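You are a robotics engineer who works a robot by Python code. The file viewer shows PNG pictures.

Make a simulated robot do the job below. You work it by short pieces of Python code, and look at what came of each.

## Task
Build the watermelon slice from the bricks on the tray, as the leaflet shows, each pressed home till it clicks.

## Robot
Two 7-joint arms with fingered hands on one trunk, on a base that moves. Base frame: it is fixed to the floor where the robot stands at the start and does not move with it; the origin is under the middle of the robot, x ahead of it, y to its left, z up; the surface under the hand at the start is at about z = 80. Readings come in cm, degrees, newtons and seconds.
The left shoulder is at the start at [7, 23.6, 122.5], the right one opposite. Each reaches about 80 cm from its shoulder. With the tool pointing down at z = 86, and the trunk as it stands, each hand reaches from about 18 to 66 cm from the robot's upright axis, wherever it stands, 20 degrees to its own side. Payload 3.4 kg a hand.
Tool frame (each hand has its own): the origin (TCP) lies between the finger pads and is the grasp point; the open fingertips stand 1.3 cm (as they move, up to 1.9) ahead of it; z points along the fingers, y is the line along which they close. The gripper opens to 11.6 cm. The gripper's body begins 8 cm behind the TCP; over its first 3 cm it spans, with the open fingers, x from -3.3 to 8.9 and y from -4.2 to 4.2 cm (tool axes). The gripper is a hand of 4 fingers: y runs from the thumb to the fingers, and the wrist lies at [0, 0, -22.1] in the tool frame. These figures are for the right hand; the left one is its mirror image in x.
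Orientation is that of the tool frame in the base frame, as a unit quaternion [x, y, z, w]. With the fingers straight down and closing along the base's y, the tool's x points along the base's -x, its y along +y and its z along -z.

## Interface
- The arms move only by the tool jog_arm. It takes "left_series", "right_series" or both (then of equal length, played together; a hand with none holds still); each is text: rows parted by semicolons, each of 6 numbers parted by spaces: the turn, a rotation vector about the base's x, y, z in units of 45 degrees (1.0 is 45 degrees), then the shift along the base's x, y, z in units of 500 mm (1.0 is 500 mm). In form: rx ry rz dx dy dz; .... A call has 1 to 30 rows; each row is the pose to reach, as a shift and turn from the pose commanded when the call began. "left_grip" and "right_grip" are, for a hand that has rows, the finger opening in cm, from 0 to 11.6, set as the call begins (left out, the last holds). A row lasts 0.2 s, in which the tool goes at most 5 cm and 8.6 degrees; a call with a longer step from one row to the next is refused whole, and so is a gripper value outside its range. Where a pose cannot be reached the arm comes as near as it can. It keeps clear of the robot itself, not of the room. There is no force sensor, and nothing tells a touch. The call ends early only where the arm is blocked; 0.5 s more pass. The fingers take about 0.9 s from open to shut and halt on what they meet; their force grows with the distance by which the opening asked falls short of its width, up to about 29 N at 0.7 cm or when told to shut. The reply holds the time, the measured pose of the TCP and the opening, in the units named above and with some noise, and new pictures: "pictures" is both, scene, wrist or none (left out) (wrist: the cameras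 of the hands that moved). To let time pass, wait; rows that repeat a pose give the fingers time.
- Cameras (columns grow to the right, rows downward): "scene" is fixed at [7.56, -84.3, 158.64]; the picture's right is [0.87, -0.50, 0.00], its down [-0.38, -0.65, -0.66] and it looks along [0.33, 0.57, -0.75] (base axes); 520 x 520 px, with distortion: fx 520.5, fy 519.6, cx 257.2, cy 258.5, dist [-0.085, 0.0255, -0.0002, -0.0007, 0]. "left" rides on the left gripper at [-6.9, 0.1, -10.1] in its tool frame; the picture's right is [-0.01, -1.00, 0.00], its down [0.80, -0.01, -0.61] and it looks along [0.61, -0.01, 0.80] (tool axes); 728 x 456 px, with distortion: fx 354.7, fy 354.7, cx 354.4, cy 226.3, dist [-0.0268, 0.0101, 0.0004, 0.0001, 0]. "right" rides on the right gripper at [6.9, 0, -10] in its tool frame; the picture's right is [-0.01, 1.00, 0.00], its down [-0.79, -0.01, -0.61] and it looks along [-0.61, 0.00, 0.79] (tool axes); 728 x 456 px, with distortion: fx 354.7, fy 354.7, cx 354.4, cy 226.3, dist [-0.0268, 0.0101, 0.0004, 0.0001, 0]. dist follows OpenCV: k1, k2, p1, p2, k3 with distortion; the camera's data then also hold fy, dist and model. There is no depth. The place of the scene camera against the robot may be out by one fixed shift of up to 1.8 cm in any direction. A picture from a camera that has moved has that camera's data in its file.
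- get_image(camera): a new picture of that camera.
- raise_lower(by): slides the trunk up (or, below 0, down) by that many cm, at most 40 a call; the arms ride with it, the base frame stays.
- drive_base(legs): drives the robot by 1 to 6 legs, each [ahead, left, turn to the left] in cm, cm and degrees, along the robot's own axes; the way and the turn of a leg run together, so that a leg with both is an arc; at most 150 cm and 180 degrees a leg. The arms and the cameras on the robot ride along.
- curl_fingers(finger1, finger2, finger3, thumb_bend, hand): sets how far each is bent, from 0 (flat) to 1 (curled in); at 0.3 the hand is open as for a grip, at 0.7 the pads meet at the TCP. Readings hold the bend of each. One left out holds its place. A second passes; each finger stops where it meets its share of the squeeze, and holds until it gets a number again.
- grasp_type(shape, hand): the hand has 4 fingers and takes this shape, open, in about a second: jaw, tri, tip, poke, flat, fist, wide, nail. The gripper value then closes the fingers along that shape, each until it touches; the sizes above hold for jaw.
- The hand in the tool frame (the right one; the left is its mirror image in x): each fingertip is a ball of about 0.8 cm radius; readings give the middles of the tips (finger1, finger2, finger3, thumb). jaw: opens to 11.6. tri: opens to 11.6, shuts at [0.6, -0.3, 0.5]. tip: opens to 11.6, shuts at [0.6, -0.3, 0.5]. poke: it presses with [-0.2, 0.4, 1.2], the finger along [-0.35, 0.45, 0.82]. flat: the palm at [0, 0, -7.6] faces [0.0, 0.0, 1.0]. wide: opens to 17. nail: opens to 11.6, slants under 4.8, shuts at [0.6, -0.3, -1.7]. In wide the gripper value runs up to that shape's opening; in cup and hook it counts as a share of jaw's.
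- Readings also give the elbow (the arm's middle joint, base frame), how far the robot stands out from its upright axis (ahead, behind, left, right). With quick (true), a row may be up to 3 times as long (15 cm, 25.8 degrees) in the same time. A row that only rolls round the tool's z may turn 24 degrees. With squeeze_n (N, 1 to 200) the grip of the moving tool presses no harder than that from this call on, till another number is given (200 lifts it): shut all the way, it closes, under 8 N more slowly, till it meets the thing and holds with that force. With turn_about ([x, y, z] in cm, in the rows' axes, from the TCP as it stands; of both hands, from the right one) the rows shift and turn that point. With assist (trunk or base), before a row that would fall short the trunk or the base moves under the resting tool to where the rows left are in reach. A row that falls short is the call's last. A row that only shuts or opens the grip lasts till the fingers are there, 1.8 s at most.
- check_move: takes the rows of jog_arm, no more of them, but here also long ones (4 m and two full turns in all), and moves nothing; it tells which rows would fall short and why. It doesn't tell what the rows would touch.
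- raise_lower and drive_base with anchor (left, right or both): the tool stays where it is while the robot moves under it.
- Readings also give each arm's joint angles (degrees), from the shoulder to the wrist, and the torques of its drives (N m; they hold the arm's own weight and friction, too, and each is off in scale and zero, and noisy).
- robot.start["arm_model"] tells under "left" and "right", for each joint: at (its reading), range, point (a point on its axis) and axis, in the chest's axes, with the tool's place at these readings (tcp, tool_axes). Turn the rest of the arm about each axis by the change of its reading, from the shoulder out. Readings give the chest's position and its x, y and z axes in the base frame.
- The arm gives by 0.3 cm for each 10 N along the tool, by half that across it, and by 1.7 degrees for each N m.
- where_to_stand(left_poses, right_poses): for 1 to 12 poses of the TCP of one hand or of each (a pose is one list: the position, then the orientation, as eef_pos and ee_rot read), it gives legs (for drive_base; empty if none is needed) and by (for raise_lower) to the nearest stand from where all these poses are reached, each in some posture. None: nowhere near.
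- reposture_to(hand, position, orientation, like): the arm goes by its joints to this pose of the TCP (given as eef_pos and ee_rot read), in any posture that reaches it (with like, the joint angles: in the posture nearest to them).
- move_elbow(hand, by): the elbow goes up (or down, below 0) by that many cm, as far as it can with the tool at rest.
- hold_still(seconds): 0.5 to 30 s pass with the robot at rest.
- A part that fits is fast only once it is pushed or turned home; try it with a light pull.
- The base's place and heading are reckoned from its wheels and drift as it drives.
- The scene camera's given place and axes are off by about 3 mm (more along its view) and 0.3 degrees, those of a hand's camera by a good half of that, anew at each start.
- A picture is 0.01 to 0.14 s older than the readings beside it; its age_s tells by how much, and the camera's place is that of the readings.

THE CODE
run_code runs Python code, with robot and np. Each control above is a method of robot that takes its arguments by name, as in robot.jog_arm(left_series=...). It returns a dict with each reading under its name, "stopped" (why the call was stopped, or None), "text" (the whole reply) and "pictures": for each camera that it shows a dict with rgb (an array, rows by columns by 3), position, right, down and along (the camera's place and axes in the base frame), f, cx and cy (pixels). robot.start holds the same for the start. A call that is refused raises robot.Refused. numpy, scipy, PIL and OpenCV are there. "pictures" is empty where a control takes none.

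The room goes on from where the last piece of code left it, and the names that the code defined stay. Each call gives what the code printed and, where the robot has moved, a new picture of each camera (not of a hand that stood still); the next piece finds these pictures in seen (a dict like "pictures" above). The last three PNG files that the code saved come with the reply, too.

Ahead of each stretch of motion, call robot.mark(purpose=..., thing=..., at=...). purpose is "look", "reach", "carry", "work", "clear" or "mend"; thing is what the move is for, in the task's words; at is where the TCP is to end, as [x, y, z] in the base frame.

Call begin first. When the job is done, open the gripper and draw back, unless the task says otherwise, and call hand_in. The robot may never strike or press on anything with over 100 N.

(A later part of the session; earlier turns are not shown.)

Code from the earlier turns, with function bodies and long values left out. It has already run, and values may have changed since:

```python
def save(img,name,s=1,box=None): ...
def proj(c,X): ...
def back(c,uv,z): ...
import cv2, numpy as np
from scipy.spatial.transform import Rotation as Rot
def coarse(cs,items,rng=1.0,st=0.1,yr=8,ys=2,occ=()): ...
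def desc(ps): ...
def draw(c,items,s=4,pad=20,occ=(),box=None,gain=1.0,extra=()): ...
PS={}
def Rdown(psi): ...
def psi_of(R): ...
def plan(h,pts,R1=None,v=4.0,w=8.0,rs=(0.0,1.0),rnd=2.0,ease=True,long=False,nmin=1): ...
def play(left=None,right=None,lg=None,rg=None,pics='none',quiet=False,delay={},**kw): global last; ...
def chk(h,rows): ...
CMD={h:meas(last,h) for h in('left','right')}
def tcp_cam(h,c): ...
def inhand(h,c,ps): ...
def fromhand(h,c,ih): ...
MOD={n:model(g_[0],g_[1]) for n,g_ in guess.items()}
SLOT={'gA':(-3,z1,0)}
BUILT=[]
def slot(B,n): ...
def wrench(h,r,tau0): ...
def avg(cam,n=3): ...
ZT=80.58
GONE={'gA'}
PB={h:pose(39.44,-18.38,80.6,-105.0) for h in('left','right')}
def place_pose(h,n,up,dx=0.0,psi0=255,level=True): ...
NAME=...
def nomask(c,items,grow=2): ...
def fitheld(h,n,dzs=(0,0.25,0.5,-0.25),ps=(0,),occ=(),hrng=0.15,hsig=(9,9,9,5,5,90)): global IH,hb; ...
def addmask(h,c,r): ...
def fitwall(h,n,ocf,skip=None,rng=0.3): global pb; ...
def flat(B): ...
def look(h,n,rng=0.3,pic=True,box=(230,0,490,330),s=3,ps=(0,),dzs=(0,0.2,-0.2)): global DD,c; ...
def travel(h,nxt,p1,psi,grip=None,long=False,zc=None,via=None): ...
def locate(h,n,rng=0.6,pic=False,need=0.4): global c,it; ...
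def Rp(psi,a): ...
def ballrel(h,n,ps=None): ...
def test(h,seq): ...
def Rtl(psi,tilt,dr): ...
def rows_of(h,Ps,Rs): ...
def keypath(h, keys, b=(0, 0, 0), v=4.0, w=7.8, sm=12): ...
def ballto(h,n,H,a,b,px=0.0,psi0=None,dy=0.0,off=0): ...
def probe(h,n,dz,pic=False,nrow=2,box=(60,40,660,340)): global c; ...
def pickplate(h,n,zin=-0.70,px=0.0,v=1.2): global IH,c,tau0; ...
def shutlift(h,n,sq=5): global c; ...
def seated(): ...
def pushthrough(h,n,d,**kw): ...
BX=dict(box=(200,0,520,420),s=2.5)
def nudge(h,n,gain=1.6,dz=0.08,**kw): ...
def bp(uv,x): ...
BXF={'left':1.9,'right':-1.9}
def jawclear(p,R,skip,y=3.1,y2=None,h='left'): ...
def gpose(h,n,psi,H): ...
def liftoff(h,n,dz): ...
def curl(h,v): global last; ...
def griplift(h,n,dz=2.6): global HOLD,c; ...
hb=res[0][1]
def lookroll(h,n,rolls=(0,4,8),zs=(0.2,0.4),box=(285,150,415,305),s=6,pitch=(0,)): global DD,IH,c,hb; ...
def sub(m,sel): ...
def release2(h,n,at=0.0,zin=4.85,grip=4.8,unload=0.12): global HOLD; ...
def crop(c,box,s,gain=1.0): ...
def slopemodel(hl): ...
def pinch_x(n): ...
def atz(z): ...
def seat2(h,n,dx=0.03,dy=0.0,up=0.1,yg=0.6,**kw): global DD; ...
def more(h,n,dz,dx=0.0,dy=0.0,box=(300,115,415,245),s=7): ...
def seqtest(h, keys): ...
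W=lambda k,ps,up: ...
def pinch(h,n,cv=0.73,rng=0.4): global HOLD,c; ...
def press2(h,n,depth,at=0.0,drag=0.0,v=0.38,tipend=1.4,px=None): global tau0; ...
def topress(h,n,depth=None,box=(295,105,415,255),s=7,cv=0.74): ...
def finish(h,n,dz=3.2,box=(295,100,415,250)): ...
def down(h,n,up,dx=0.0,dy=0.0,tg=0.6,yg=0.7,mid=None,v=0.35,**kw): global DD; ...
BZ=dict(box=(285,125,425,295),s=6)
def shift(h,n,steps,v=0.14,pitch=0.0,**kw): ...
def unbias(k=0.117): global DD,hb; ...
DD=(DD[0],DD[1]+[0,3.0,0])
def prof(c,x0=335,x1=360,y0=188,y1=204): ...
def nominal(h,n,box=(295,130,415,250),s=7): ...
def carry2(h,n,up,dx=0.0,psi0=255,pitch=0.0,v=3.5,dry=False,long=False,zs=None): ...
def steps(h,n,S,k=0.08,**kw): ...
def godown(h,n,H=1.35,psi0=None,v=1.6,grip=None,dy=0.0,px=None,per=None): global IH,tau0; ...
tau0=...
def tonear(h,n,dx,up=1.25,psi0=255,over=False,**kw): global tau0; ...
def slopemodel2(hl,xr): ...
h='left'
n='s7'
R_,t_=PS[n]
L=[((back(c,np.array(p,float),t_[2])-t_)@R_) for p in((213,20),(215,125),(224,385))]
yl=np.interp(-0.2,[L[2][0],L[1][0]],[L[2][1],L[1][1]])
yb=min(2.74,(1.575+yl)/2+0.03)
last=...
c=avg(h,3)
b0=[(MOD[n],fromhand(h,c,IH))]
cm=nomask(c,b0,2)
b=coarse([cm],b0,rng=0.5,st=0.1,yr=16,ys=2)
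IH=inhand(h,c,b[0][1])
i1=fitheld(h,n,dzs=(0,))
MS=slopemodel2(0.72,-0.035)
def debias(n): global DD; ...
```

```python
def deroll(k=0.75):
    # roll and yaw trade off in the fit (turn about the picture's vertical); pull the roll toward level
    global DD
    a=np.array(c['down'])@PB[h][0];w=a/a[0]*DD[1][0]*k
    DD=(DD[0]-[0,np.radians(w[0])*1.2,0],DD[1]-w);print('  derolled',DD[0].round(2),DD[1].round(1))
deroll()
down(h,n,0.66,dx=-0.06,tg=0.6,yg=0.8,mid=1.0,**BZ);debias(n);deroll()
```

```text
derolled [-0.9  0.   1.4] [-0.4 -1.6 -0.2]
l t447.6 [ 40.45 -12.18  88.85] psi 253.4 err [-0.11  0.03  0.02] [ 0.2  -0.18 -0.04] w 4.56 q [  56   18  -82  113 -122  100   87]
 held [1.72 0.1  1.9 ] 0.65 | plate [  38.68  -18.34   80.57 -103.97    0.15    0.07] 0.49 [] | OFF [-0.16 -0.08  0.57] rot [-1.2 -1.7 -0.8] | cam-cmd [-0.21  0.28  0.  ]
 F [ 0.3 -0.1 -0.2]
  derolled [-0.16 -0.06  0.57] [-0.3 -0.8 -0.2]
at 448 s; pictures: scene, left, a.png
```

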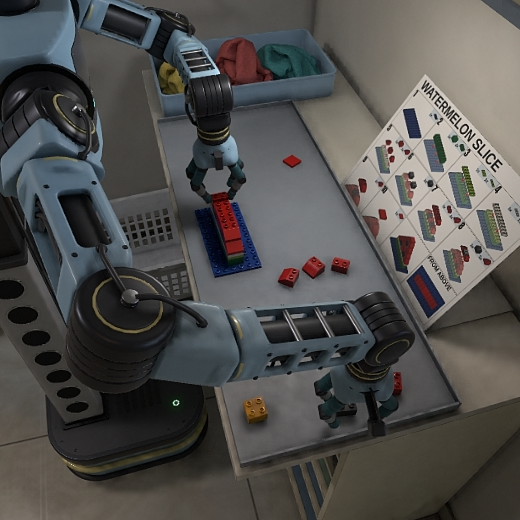

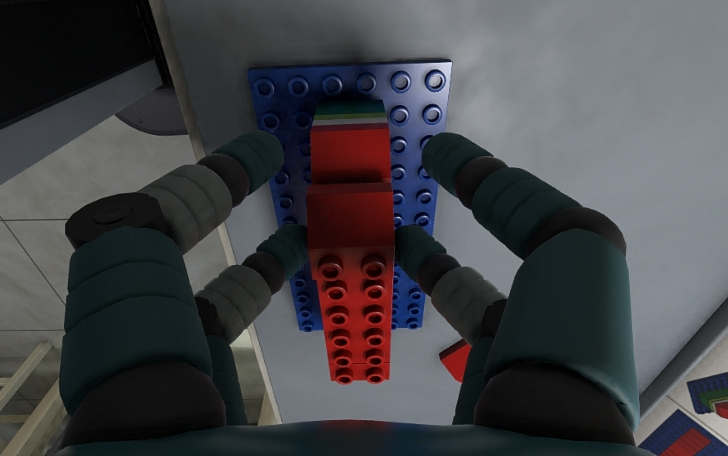

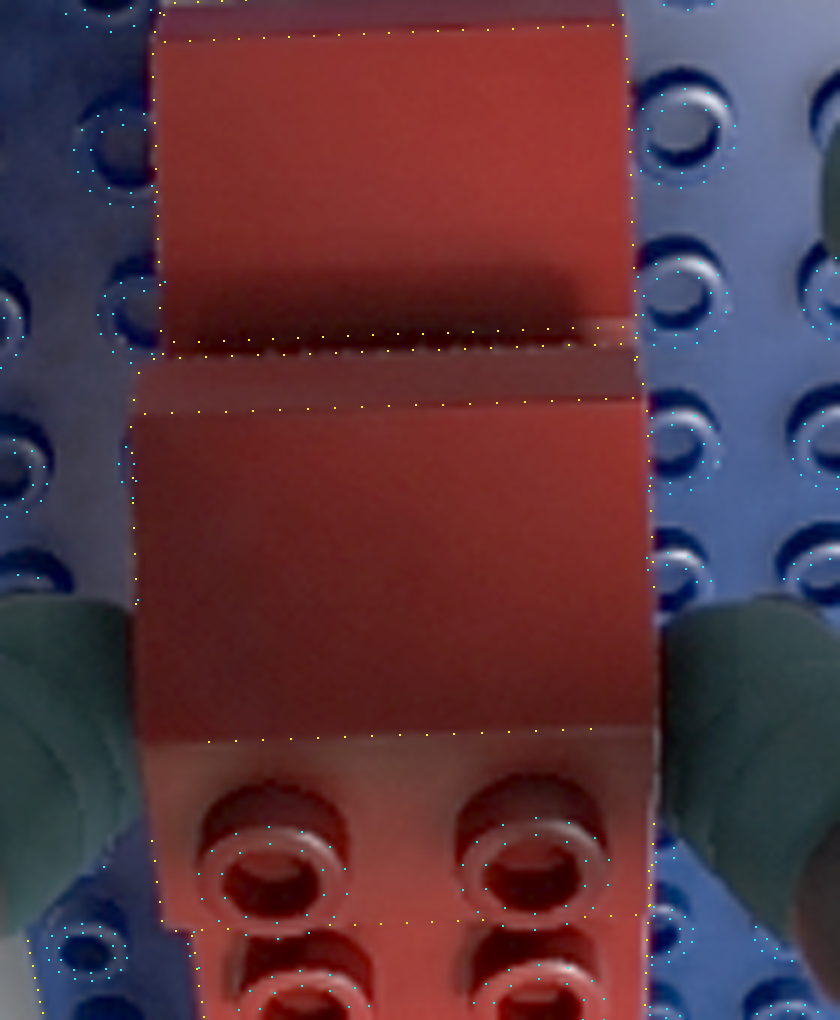

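```python
def seat3(h,n,dx,dy=0.0,up=0.12,**kw):
    d=np.array([dx,dy,0])-DD[0]*[1,1,0];z=DD[0][2]
    robot.mark(purpose='work',thing=NAME[n],at=(CMD[h][0]-[0,0,z]).round(1).tolist())
    zz=min(0,0.58-z)
    if np.abs(d).max()>0.09:
        play(**{h:np.array([np.r_[0,0,0,PB[h][0]@s/50] for s in(d*0.7+[0,0,zz*0.5],d+[0,0,zz],d+[0,0,zz])])})
        look(h,n,pic=False);debias(n);deroll()
    seat2(h,n,dx=dx,dy=dy,up=up,**kw);return atz(0.38)
a=seat3(h,n,0.02,-0.01,**BZ)
```

```text
l t448.2 [ 40.38 -12.42  88.9 ] psi 253.4 err [-0.18 -0.02  0.07] [ 0.2  -0.18 -0.04] w 4.56 q [  56   17  -82  112 -122  100   87]
 held [1.72 0.11 1.91] 0.69 | plate [  38.78  -18.46   80.52 -103.98    0.11    0.18] 0.48 [] | OFF [ 0.05 -0.01  0.61] rot [-1.7 -1.5 -1.2] | cam-cmd [-0.09  0.14 -0.  ]
  derolled [0.05 0.02 0.61] [-0.4 -0.6 -0.3]
l t449.1 [ 40.42 -12.36  88.5 ] psi 253.2 err [-0.11  0.01  0.15] [-0.03 -0.08 -0.45] w 4.56 q [  56   17  -83  112 -122   99   87]
 held [1.71 0.11 1.86] 0.61 | plate [  38.72  -18.34   80.55 -104.06    0.2     0.08] 0.5 [] | OFF [ 0.06 -0.04  0.28] rot [-1.5 -0.6 -1.1] | cam-cmd [-0.14  0.2   0.16]
 F [-0.5 -0.4  1.5] at contact height [-0.021 -0.007]
at 449 s; pictures: scene, left, a.png
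```

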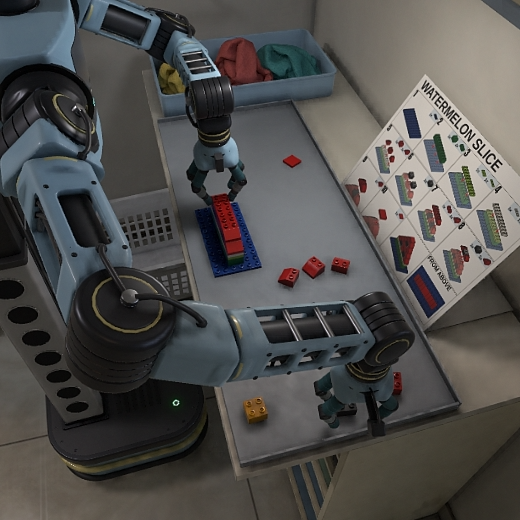

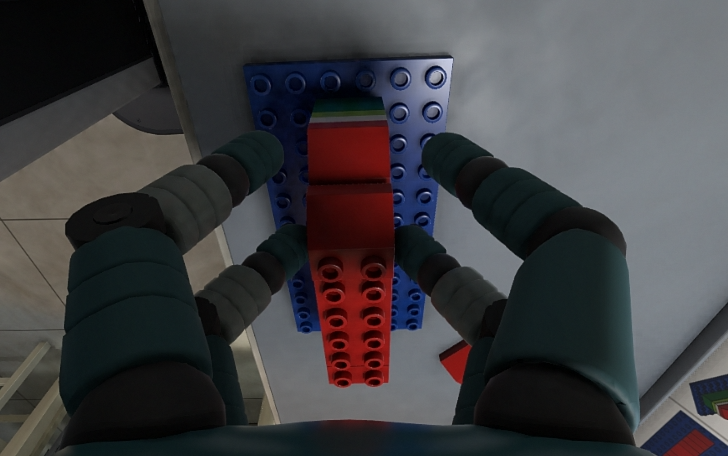

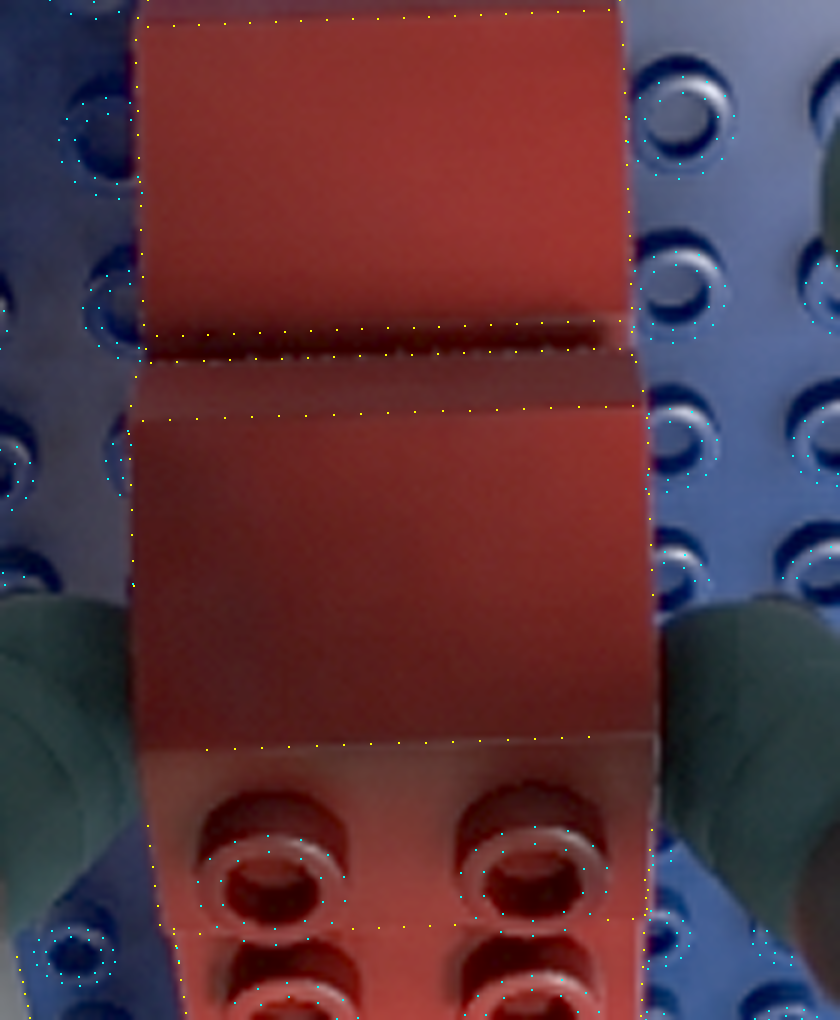

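```python
topress(h,n,depth=1.25);o=nominal(h,n,box=(295,110,415,240))
```

```text
l t452.0 [ 40.44 -12.54  91.66] psi 253.6 err [ 0.01 -0.02  0.22] [ 0.46 -0.23 -0.04] w 4.83 q [  62   17  -82  114 -116  100   90]
  curl 0.74 [[1.85, 1.15, 0.24], [1.83, -1.19, 0.28]] None
   0.75 [array([ 0.06, -0.06,  0.28]), array([-1.76, -0.62, -0.88])]
   0.75 [array([ 0.06, -0.05,  0.29]), array([-1.72, -0.69, -0.86])]
  in tool [1.62 0.09 4.92] plate 0.49 cam-cmd [-0.12  0.18  0.1 ]
  before press [ 0.001 -0.016]
l t455.5 [ 40.43 -12.47  89.79] psi 253.3 err [-0.03 -0.18  1.03] [-0.78 -0.3  -0.3 ] w 5.06 q [  60   18  -84  114 -118   97   88]
 F [-1.4 -4.6 27.3] [[1.92, 0.52, 0.09], [1.92, -0.63, 0.11]] None
   0.78 [array([ 0.06, -0.02, -0.08]), array([-0.72, -0.89, -0.49])]
   0.78 [array([ 0.06, -0.03, -0.08]), array([-0.78, -0.91, -0.52])]
   0.78 [array([-0.01, -0.04, -0.12]), array([-1.33,  2.48, -1.01])]
  in tool [ 1.51 -0.    3.67] plate 0.5 cam-cmd [-0.24 -0.01  1.13]
 level fit [(0.77, array([ 0.002, -0.002, -0.006])), (0.75, array([ 0.003, -0.002, -0.007]))]
at 455 s; pictures: scene, left, a.png, b.png
```

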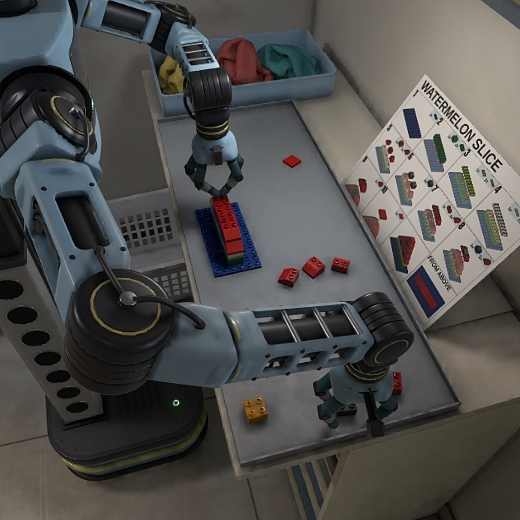

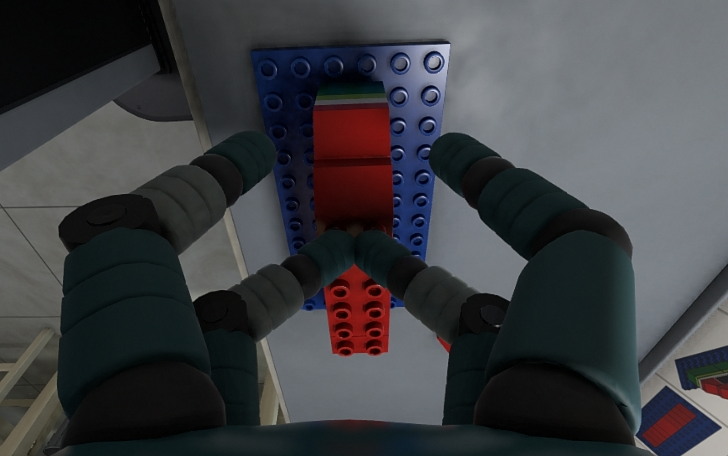

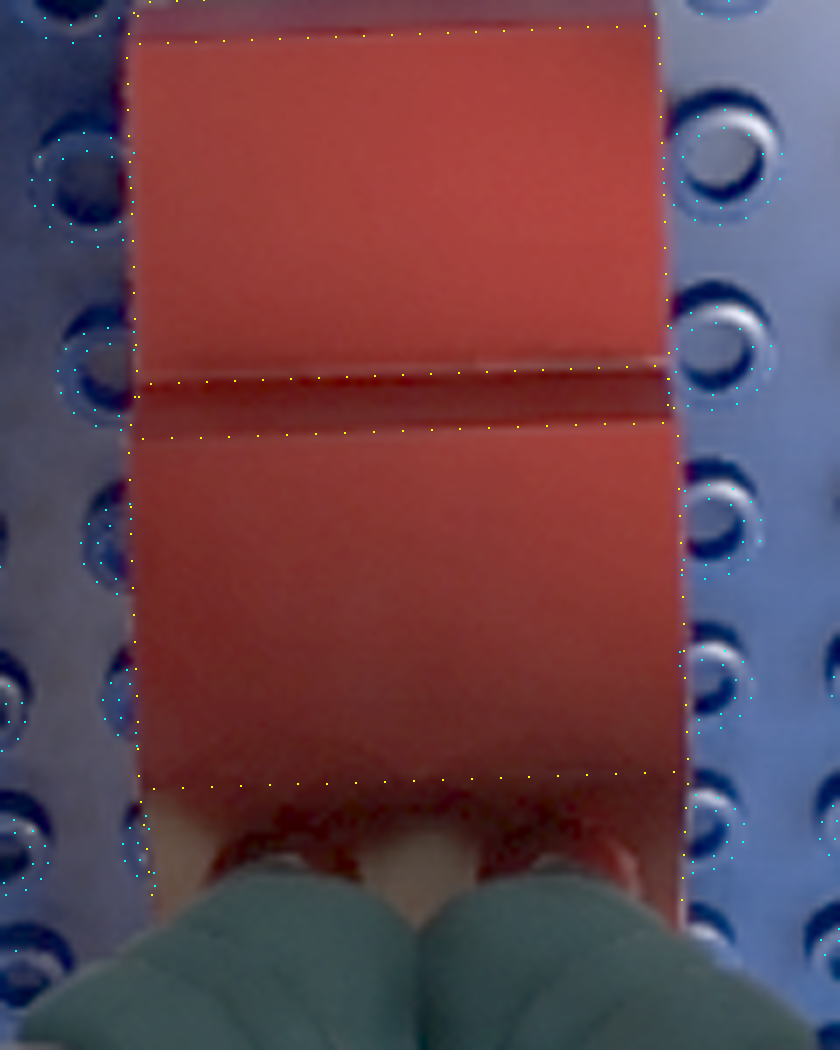

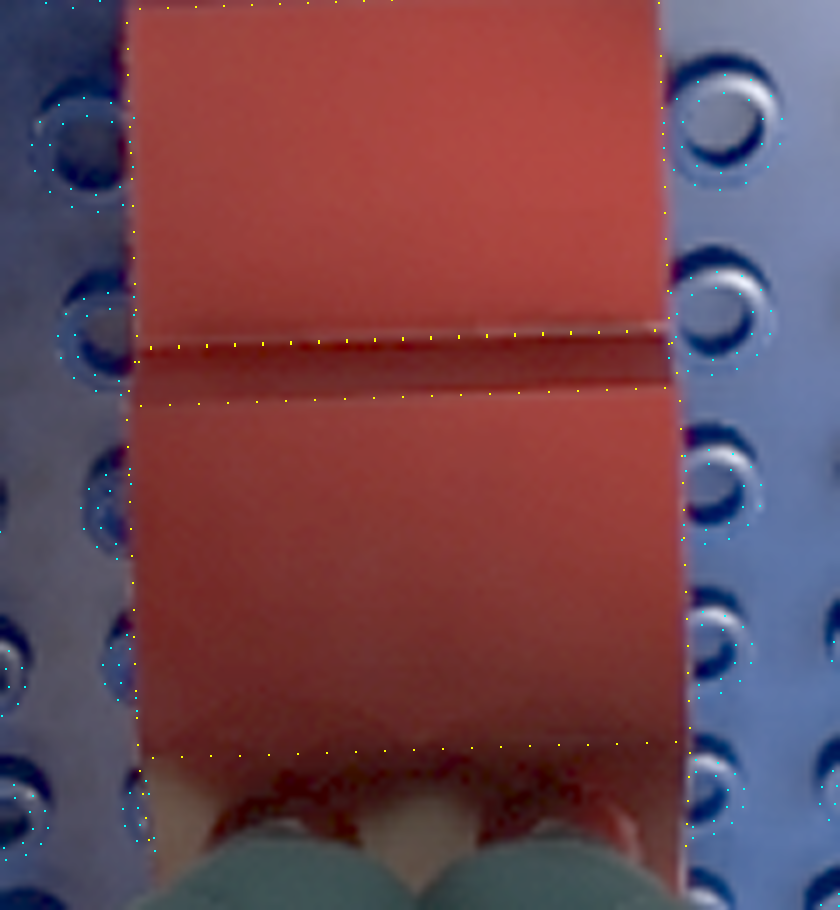

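```python
def finish(h,n,dz=3.3,box=(295,110,415,250)):
    global c
    liftoff(h,n,dz);c=avg(h,5);addmask(h,c,last);PB[h]=flat(PB[h]);i2=fitwall(h,n,lambda B:[(MOD[n],slot(B,n))],skip=n)
    o=nominal(h,n,box=box);ok=max(o,key=lambda r:r[0])[1][2]<0.03;print('HOME' if ok else 'CHECK',i2['good'])
    if ok:
        if n not in BUILT: BUILT.append(n)
        GONE.add(n)
    return ok
if finish(h,n):
    n='t';print(desc(PS[n]));travel(h,n,np.r_[PS[n][1][:2],86.0],283,grip=4.4,zc=93.5);locate(h,n,rng=0.9,need=0.3,pic=True);cL=c
```

```text
level fit [(0.75, array([-0.001, -0.004, -0.056])), (0.6, array([-0.002, -0.002, -0.01 ]))]
HOME 0.52
[64.   -3.63 80.58 12.84  0.   -0.  ]
l t459.1 [64.13 -3.73 85.97] psi 282.8 err [ 0.13 -0.1  -0.03] [ 0.23  0.11 -0.25] w 4.25 q [  63   26  -74   75 -114   87   72]
t [64.27 -3.95 80.56 12.96] 0.95 in tool [ 0.59 -0.18  5.47] cam-cmd [-0.01  0.19  0.03]
at 459 s; pictures: scene, left, b.png, a.png
```

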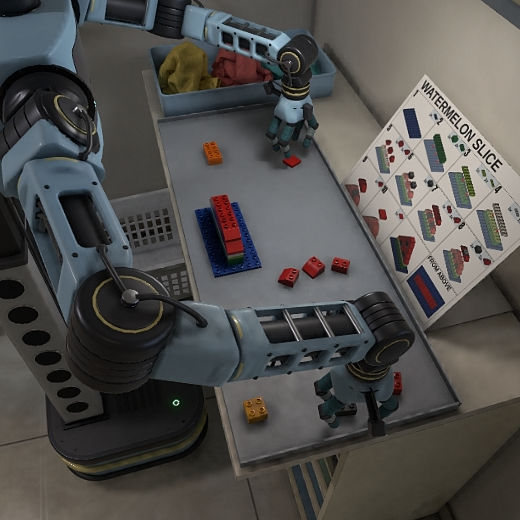

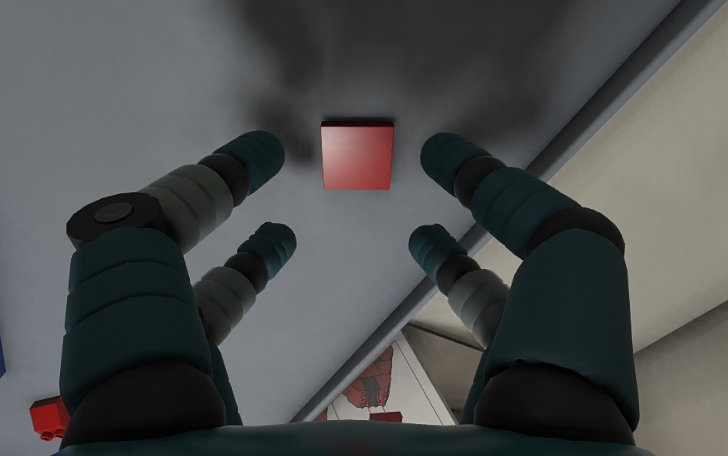

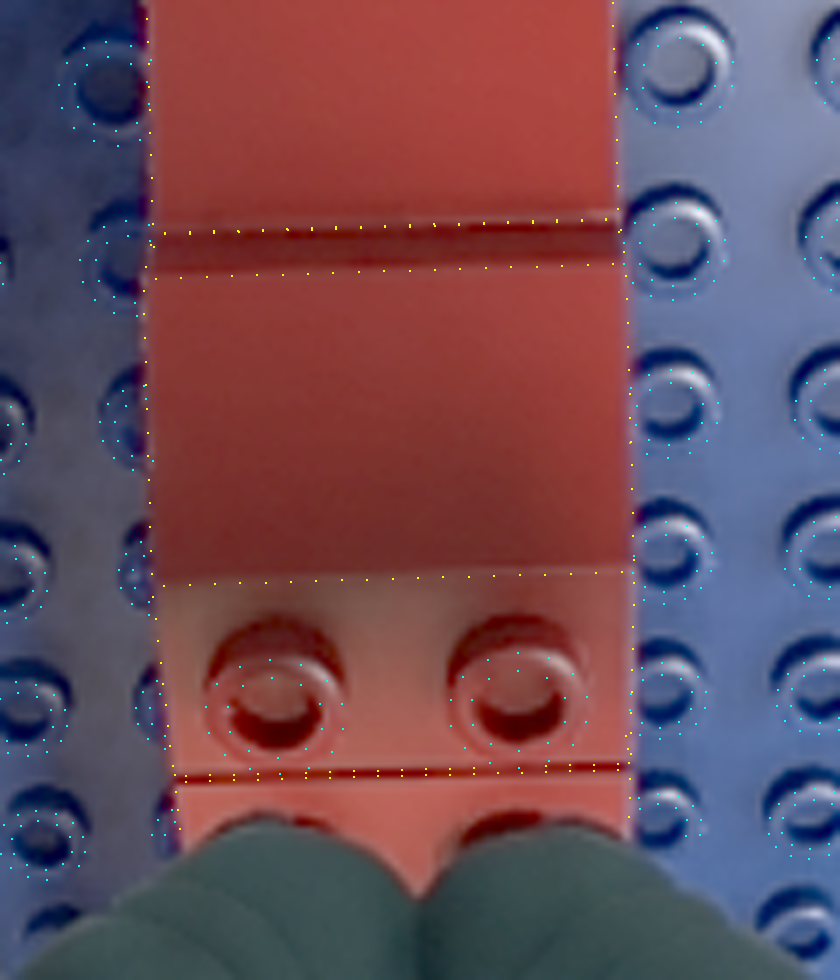

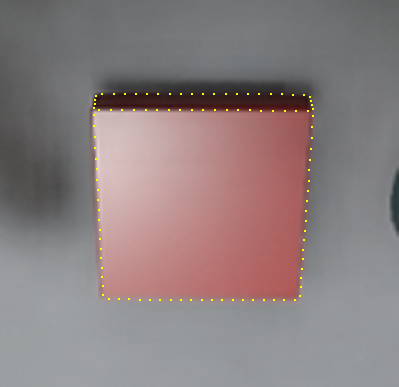

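```python
h='right';n='k2';locate(h,n,need=0.3);cR=c
pt,Rt=tcp_cam(h,c)
for z,pp in((80.45,((200,133),(450,94),(600,69))),(81.4,((200,118),(450,80)))):
    print(z,[((back(c,np.array(p,float),z)-PS[n][1])@Rt).round(2) for p in pp])
a=crop(c,(150,0,560,260),3,1.8).copy();R=Rdown(245.3);p=PS[n][1]+[0,0,1.85]-R@[BXF[h],0,0]
for f in([1.9,3,0.5],[1.9,-3,0.5]):
    X=p+R@f
    for z,col in((80.45,(255,255,0)),(81.4,(0,255,255))):
        Q=np.array([[X[0]+0.8*np.cos(t),X[1]+0.8*np.sin(t),z] for t in np.linspace(0,6.28,24)])
        for u in proj(c,Q): cv2.circle(a,(int((u[0]-150+.5)*3),int((u[1]+.5)*3)),1,col,-1)
save(a,'a.png')
```

```text
k2 [ 37.99 -60.64  80.54 -24.8 ] 0.58 in tool [-2.71  0.12  5.05] cam-cmd [-0.02 -0.19  0.11]
80.45 [array([ 3.22, -7.07,  0.12]), array([4.88, 4.17, 0.06]), array([ 5.89, 10.23,  0.03])]
81.4 [array([ 4.28, -6.44, -0.84]), array([ 5.72,  3.84, -0.89])]
at 459 s; pictures: a.png
```

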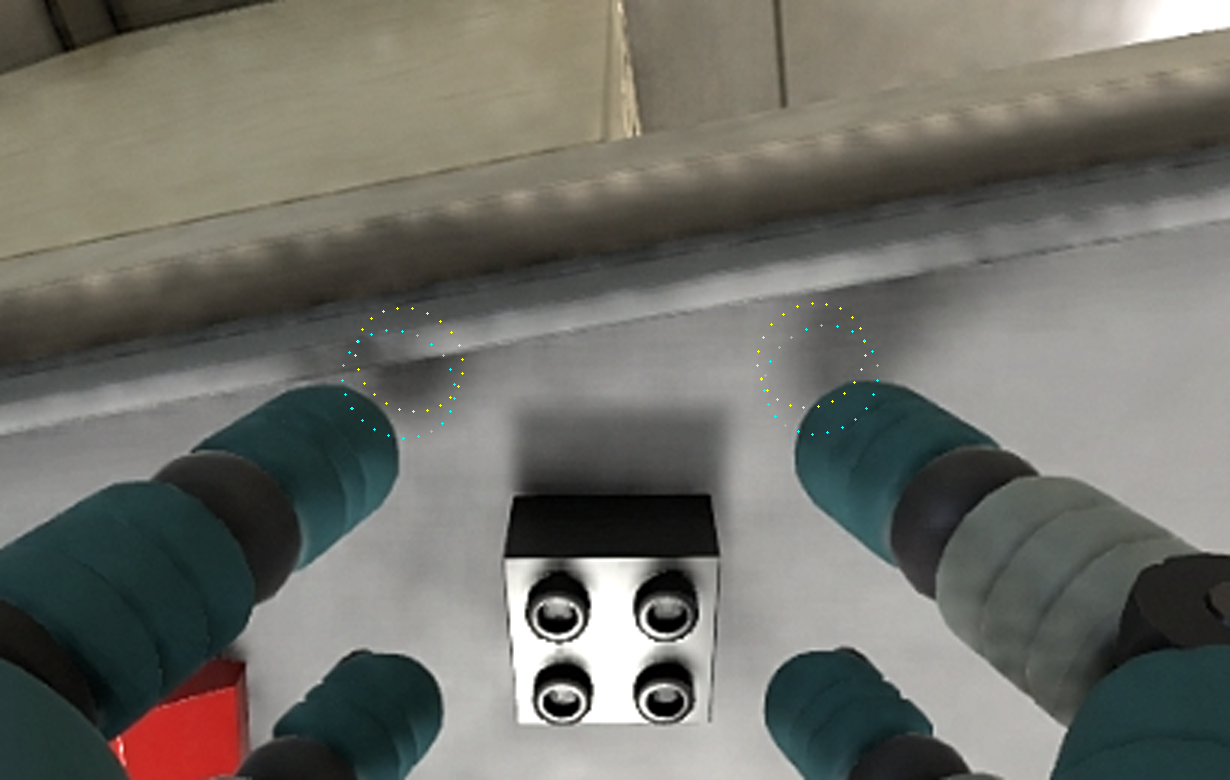

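```python
def godown2(h,n,psi0,lean,H=1.42,v=1.4):
    global tau0,IH
    pt,Rt=tcp_cam(h,c);R,t=PS[n];y=desc(PS[n])[3];per=90 if MOD[n]['kind']!='slope' else 180
    psi=y+per*np.round((psi0-y)/per);Rg=Rdown(psi)@Rot.from_euler('y',lean,degrees=True).as_matrix()
    tgt=t+R@[pinch_x(n),0,0]+[0,0,H]-Rg@[BXF[h],0,0.5];pc=CMD[h][0]+tgt-pt
    cl=jawclear(tgt,Rg,n,y=3.0,h=h);print(' clear',cl,'idle ball height',(tgt+Rg@[-BXF[h],0,0.5])[2]-t[2]);assert min(cl)[0]>0.2
    rows=plan(h,[pc+[0,0,2.2],pc],Rg@Rt.T@CMD[h][1],v=v,w=5,rs=(0,0.55),rnd=0.8);tx=chk(h,rows).split('\n')[0];assert 'every row' in tx,tx
    robot.mark(purpose='reach',thing=NAME[n],at=tgt.round(1).tolist())
    play(**{h:rows},squeeze_n=14);tau0=last[h+'_joint torques']
    locate(h,n,need=0.3);IH=inhand(h,c,PS[n]);print(' ',ballrel(h,n))
godown2(h,n,245,14);ok=pinch(h,n);print(ok)
```

```text
clear [(7.6, 'ye'), (2.3, 's6'), (8.2, 'ye'), (4.6, 's6')] idle ball height 2.3393032032787318
r t460.6 [ 37.2  -62.28  82.91] psi 245.1 err [-0.09 -0.27  0.12] [-0.09 -0.22  0.15] w 4.32 q [  40   76  -64   92 -115   74   31]
k2 [ 37.8  -60.75  80.54 -24.02] 0.61 in tool [-2.11  0.07  1.91] cam-cmd [-0.1  -0.21  0.11]
  [[-2.96, -3.45, 2.38], [-2.84, 0.16, 1.37], [2.96, 0.1, 1.42], [3.1, -3.59, 2.36]]
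  curl 0.73 [[-1.94, 2.18, 0.56], [-1.88, -2.29, 0.6]] None
 held [ 37.98 -60.85  80.46 -24.05   0.24  -0.07] 0.62 in tool [-2.18  0.02  1.96] [-166.1   -0.1  -90.8]
True
at 462 s; pictures: scene, right, a.png
```

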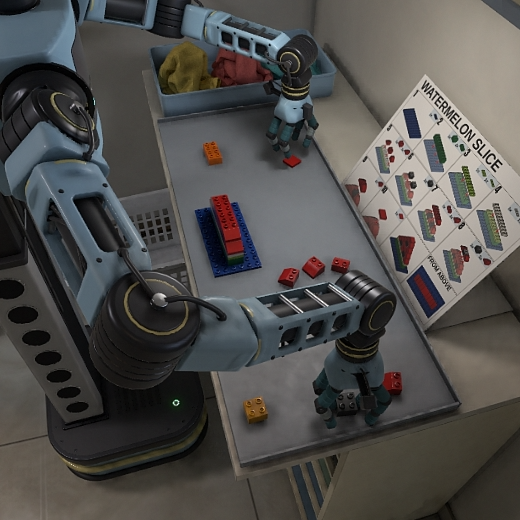

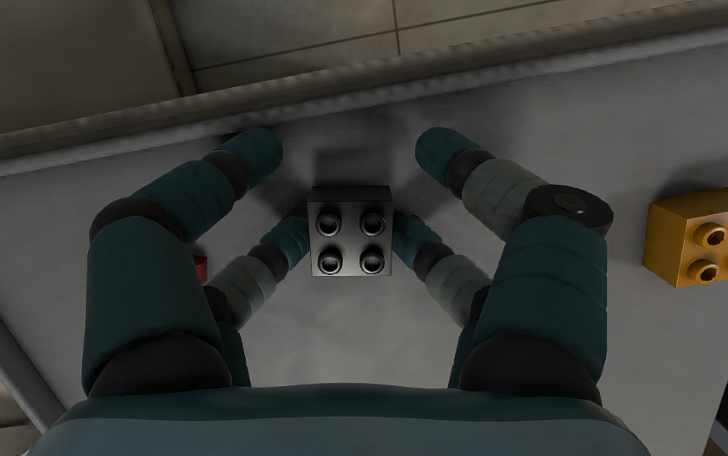

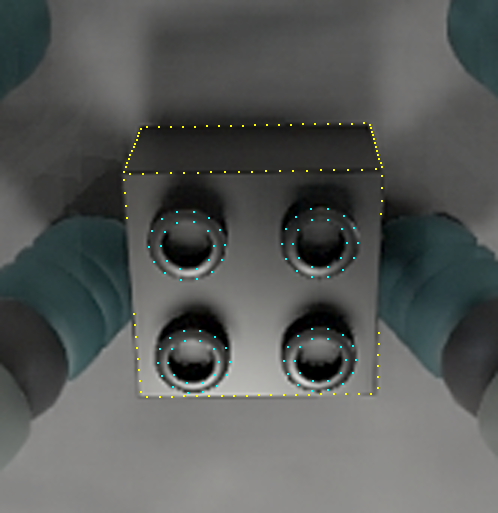

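```python
def carry2(h,n,up,dx=0.0,psi0=255,pitch=0.0,v=3.5,dry=False,long=False,zs=None,level=True):
    p1,R1_=place_pose(h,n,up,dx,psi0,level=level);p0=CMD[h][0]
    top=max([0.64]+[SLOT[k][1]+MOD[k]['H'] for k in BUILT])+0.45
    zs=zs or max(ZT+top+IH[1][2]+1.3,p0[2]+4.0,p1[2]+1.1)
    d=p1-p0;d[2]=0;D=np.linalg.norm(d);u=d/D
    pts=[np.r_[p0[:2],p0[2]+3.4],np.r_[(p0+u*np.clip(D-13,2,10))[:2],zs+0.3],np.r_[(p1-u*1.2)[:2],zs+0.3],np.r_[p1[:2],zs-0.6],p1]
    L=np.cumsum(np.linalg.norm(np.diff([p0]+pts,axis=0),axis=1))
    rows=plan(h,pts,R1_,rs=(2.5/L[-1],L[-3]/L[-1]),v=v,rnd=1.6,long=long)
    t=chk(h,rows).split('\n')[0]
    if dry or 'every row' not in t: print('NOT MOVED',len(rows),t,p1,psi_of(R1_));return False if not dry else rows
    robot.mark(purpose='carry',thing=NAME[n],at=p1.round(1).tolist());play(**{h:rows});return True
if carry2(h,n,1.2,level=False):
    tau0=last[h+'_joint torques'];look(h,n,rng=0.6,ps=(0,3,-3),**BX);unbias(0.12)
```

```text
r t465.4 [ 38.77 -19.99  91.93] psi 254.9 err [ 0.23 -0.26  0.1 ] [-0.   -0.38 -0.1 ] w 4.57 q [  76   28  -95  122 -106  100   97]
 held [-2.23 -0.02  1.96] 0.61 | plate [  38.86  -18.31   80.45 -104.17   -0.11    0.27] 0.46 [] | OFF [-0.02  0.2   1.27] rot [ 0.7  1.  -0.8] | cam-cmd [ 0.01 -0.2   0.02]
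  unbiased [0.03 0.2  1.38] [ 0.7  1.  -0.8]
at 465 s; pictures: scene, right, a.png
```

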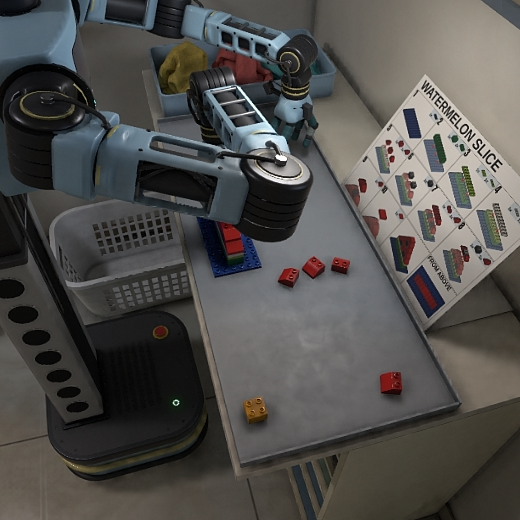

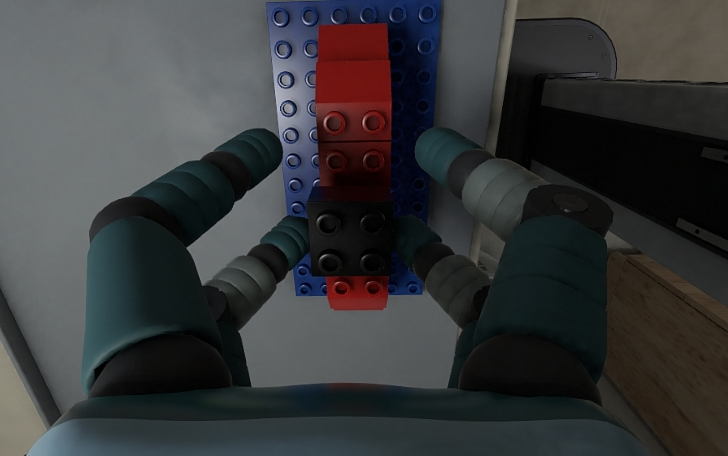

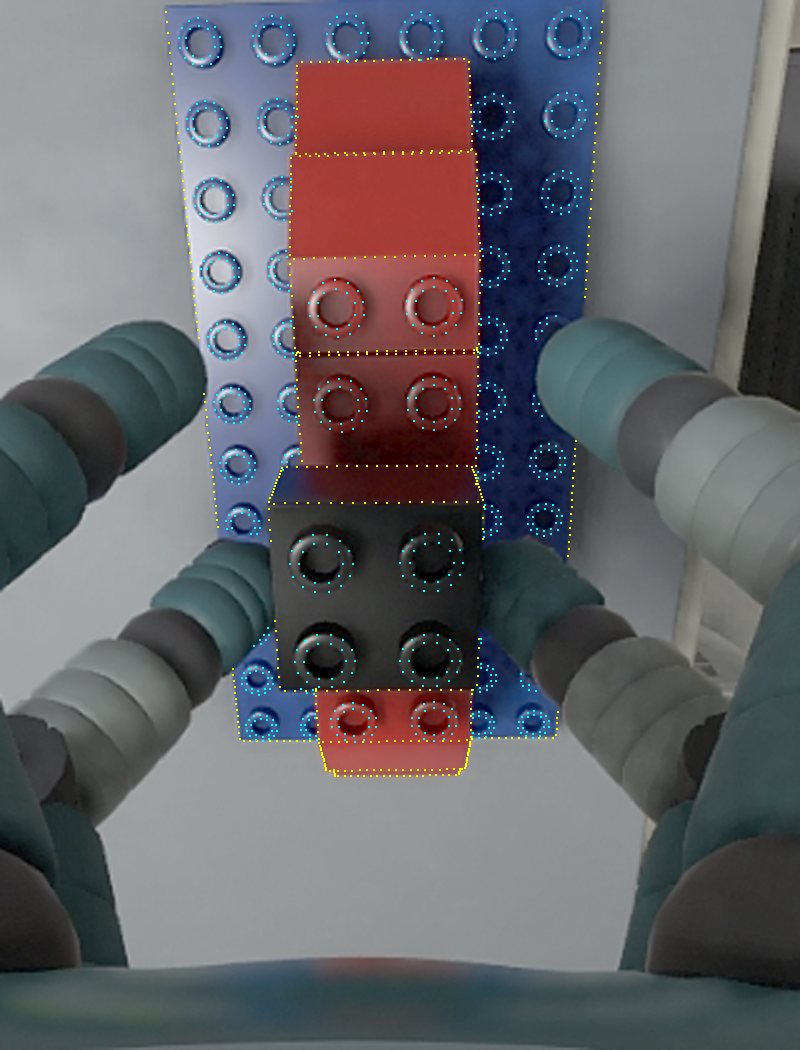

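```python
deroll(0.5);down(h,n,0.7,dx=0,tg=0.5,yg=0.8,**BZ);unbias(0.12);deroll(0.5)
def seat3(h,n,dx,dy=0.0,up=0.12,k=None,**kw):
    d=np.array([dx,dy,0])-DD[0]*[1,1,0];z=DD[0][2]
    robot.mark(purpose='work',thing=NAME[n],at=(CMD[h][0]-[0,0,z]).round(1).tolist())
    zz=min(0,0.62-z)
    if np.abs(d).max()>0.09:
        play(**{h:np.array([np.r_[0,0,0,PB[h][0]@s/50] for s in(d*0.7+[0,0,zz*0.5],d+[0,0,zz],d+[0,0,zz])])})
        look(h,n,pic=False);debias(n)
        if k: unbias(k)
        deroll()
    seat2(h,n,dx=dx,dy=dy,up=up,**kw);return atz(0.38)
a=seat3(h,n,0.0,0.0,up=0.17,k=0.12,**BZ)
```

```text
derolled [0.03 0.19 1.38] [ 0.3  1.  -0.6]
r t466.3 [ 38.41 -19.86  91.24] psi 255.4 err [ 0.02 -0.22  0.08] [ 0.03 -0.23 -0.15] w 4.57 q [  76   27  -96  122 -106  100   97]
 held [-2.2   0.02  1.94] 0.57 | plate [  38.89  -18.25   80.47 -104.24   -0.05    0.3 ] 0.45 [] | OFF [-0.01 -0.1   0.59] rot [-0.6  0.4 -0.1] | cam-cmd [-0.05 -0.16  0.01]
 F [-0.6 -1.1  0.4]
  unbiased [ 0.04 -0.11  0.7 ] [-0.6  0.4 -0.1]
  derolled [ 0.04 -0.1   0.7 ] [-0.3  0.4 -0.3]
r t467.1 [ 38.6  -19.85  91.01] psi 255.4 err [ 0.1  -0.22 -0.07] [ 0.03 -0.23 -0.15] w 4.57 q [  76   27  -96  121 -107  100   97]
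 held [-2.19  0.01  1.94] 0.56 | plate [  38.93  -18.2    80.52 -104.26   -0.12    0.32] 0.45 [] | OFF [-0.07  0.04  0.48] rot [-0.1  0.3 -0.2] | cam-cmd [ 0.03 -0.08  0.03]
  unbiased [-0.02  0.04  0.59] [-0.1  0.3 -0.2]
  derolled [-0.02  0.04  0.59] [-0.   0.3 -0.2]
r t468.0 [ 38.43 -19.77  90.86] psi 255.6 err [-0.03 -0.13  0.2 ] [ 0.18 -0.47 -0.02] w 4.57 q [  75   27  -96  121 -107  100   97]
 held [-2.15  0.01  1.84] 0.55 | plate [  38.8   -18.26   80.53 -104.24   -0.07    0.26] 0.44 [] | OFF [-0.04 -0.01  0.28] rot [-0.4 -0.7 -0. ] | cam-cmd [-0.11 -0.14  0.14]
 F [-0.6 -1.7  4.6] at contact height [-0.002 -0.006]
at 468 s; pictures: scene, right, a.png
```

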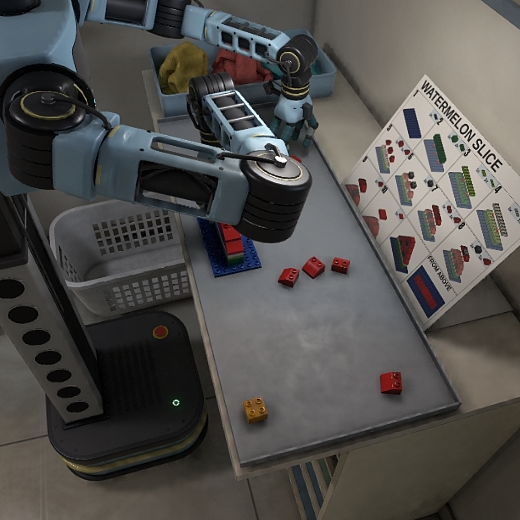

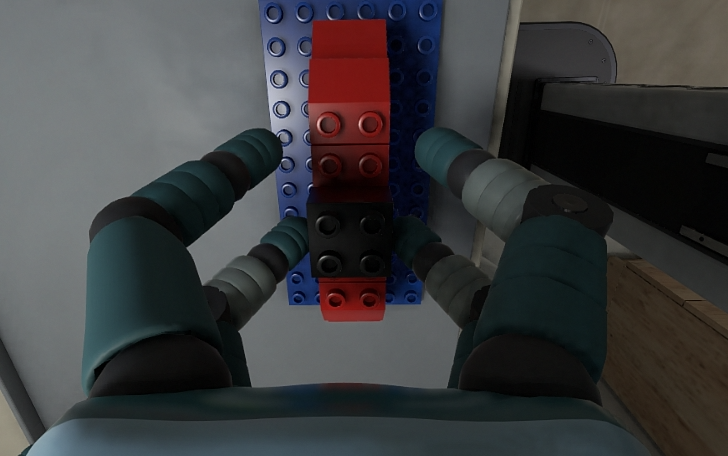

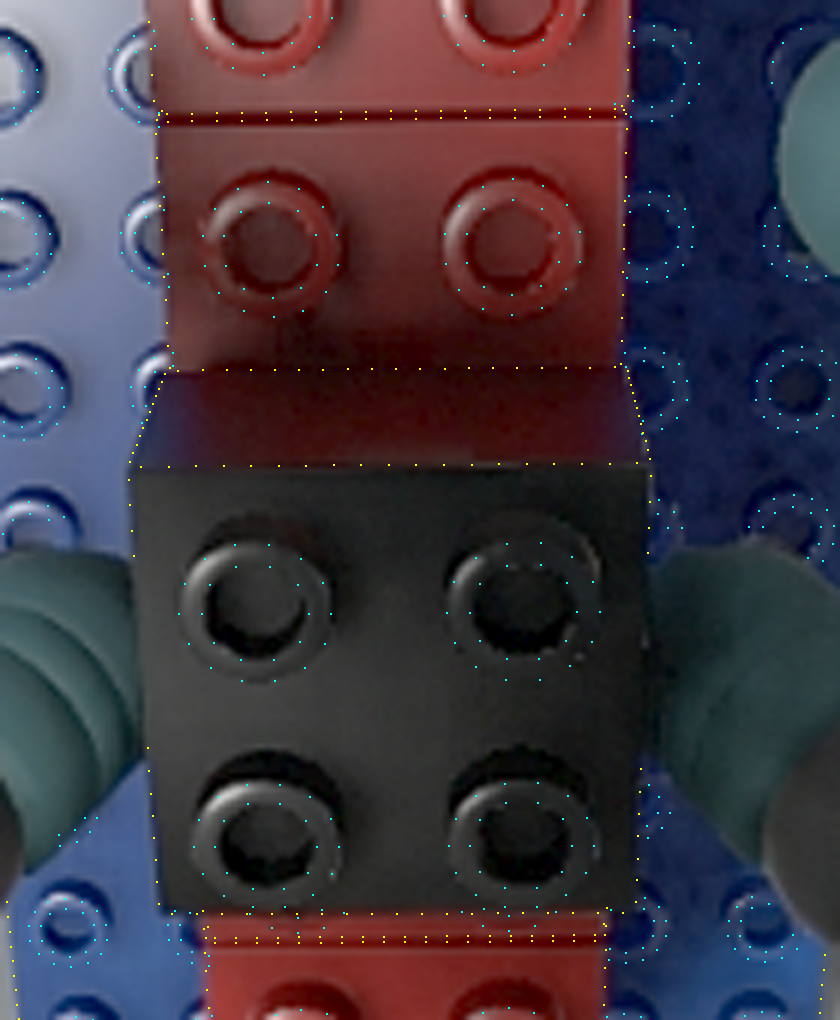

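```python
topress(h,n,depth=1.05);o=nominal(h,n,box=(295,110,415,240))
```

```text
r t470.7 [ 38.59 -20.26  93.55] psi 255.6 err [ 0.21 -0.2   0.22] [-0.   -0.   -0.11] w 4.75 q [  75   41  -90  131 -105   90   91]
  curl 0.74 [[-1.83, 1.19, 0.35], [-1.87, -0.94, 0.33]] None
   0.69 [array([-0.09,  0.  ,  0.2 ]), array([-0.1 , -0.67,  0.19])]
   0.69 [array([-0.09, -0.  ,  0.2 ]), array([-0.13, -0.68,  0.22])]
  in tool [-2.16  0.02  5.01] plate 0.45 cam-cmd [ 0.02 -0.14  0.16]
  before press [0.015 0.001]
r t474.0 [ 38.42 -20.23  91.75] psi 255.8 err [ 0.08 -0.14  0.91] [ 0.58 -0.56  0.05] w 4.98 q [  73   42  -91  130 -109   88   90]
 F [ 1.2 -0.3 26.4] [[-1.89, 0.58, 0.13], [-1.94, -0.66, 0.11]] None
   0.66 [array([-0.17,  0.01, -0.05]), array([-0.02,  2.7 ,  0.21])]
   0.66 [array([-0.17,  0.01, -0.05]), array([-0.1 ,  2.61,  0.31])]
   0.66 [array([-0.17,  0.02, -0.05]), array([0.04, 2.68, 0.17])]
  in tool [-2.23 -0.02  3.69] plate 0.44 cam-cmd [-0.08 -0.04  0.94]
 level fit [(0.61, array([-0.004,  0.   ,  0.02 ])), (0.59, array([-0.004,  0.001,  0.02 ]))]
at 474 s; pictures: scene, right, a.png, b.png
```

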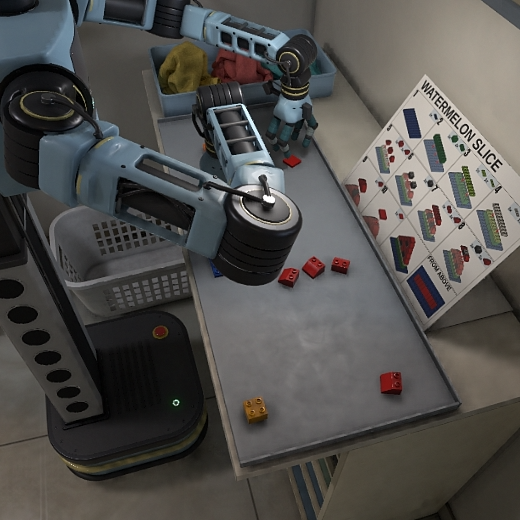

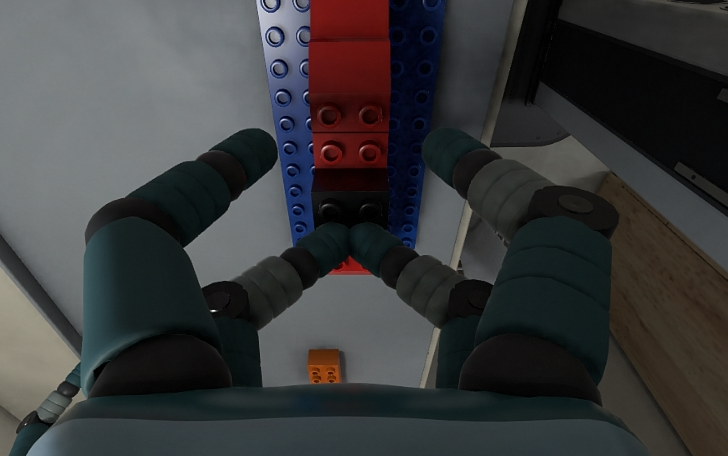

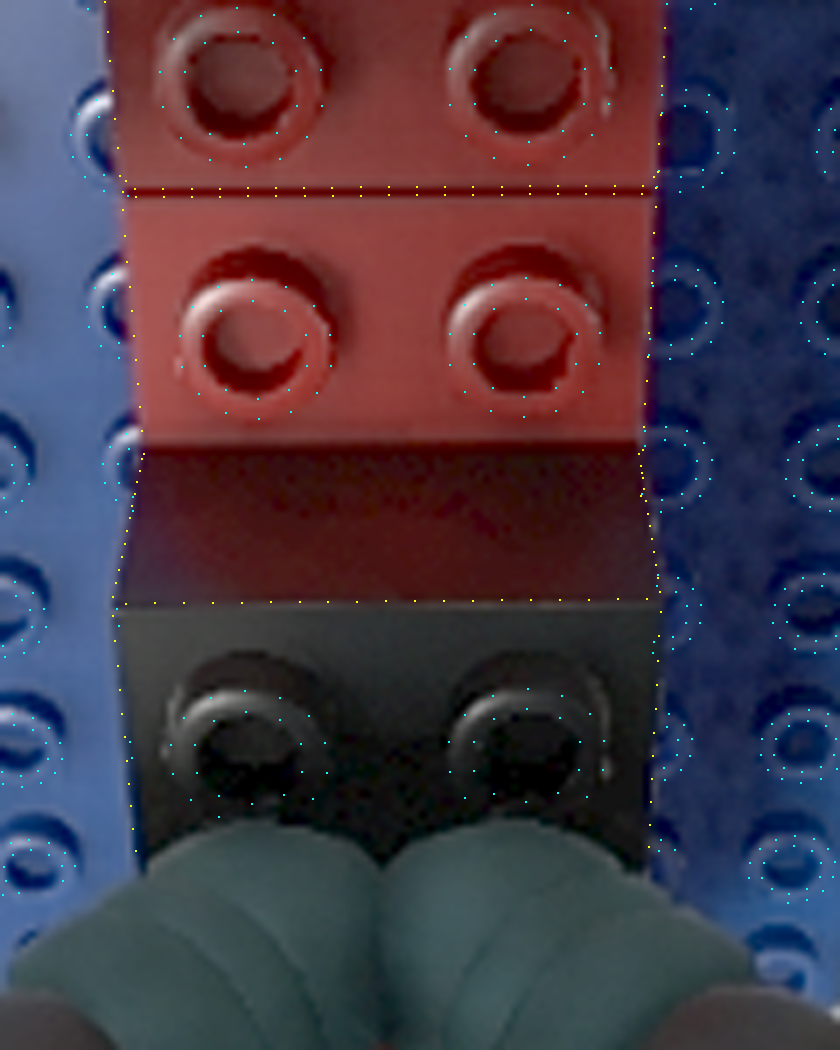

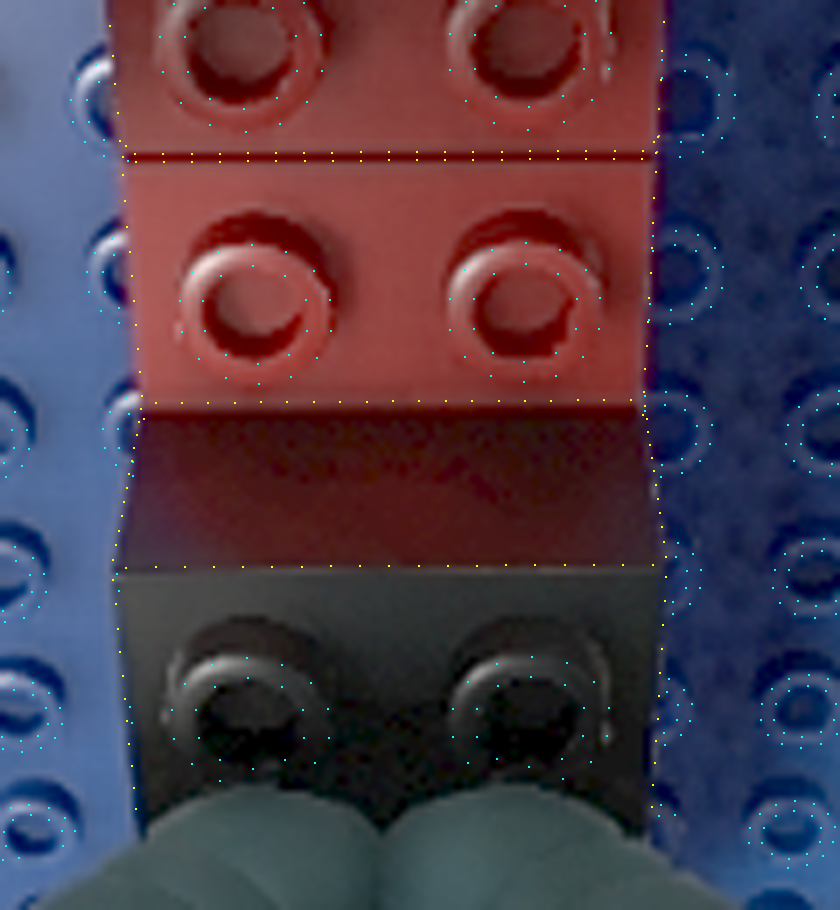

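```python
ok=finish(h,n);lookroll(h,n,rolls=(0,),zs=(-0.05,0.1),pitch=(0,2,-2),box=(295,110,415,250),s=7)
```

```text
level fit [(0.63, array([-0.003,  0.002,  0.03 ])), (0.63, array([-0.004,  0.003,  0.03 ]))]
CHECK 0.45
   0.66 [array([-0.04, -0.01, -0.07]), array([-0.65, -0.25, -0.17])]
   0.65 [array([-0.04, -0.01, -0.07]), array([-0.7 , -0.31, -0.15])]
   0.65 [array([-0.06, -0.  , -0.08]), array([-0.53,  0.05, -0.16])]
  in tool [-2.26 -0.03  6.02] plate 0.45 cam-cmd [-0.06 -0.26  0.14]
at 475 s; pictures: scene, right, b.png, a.png
```

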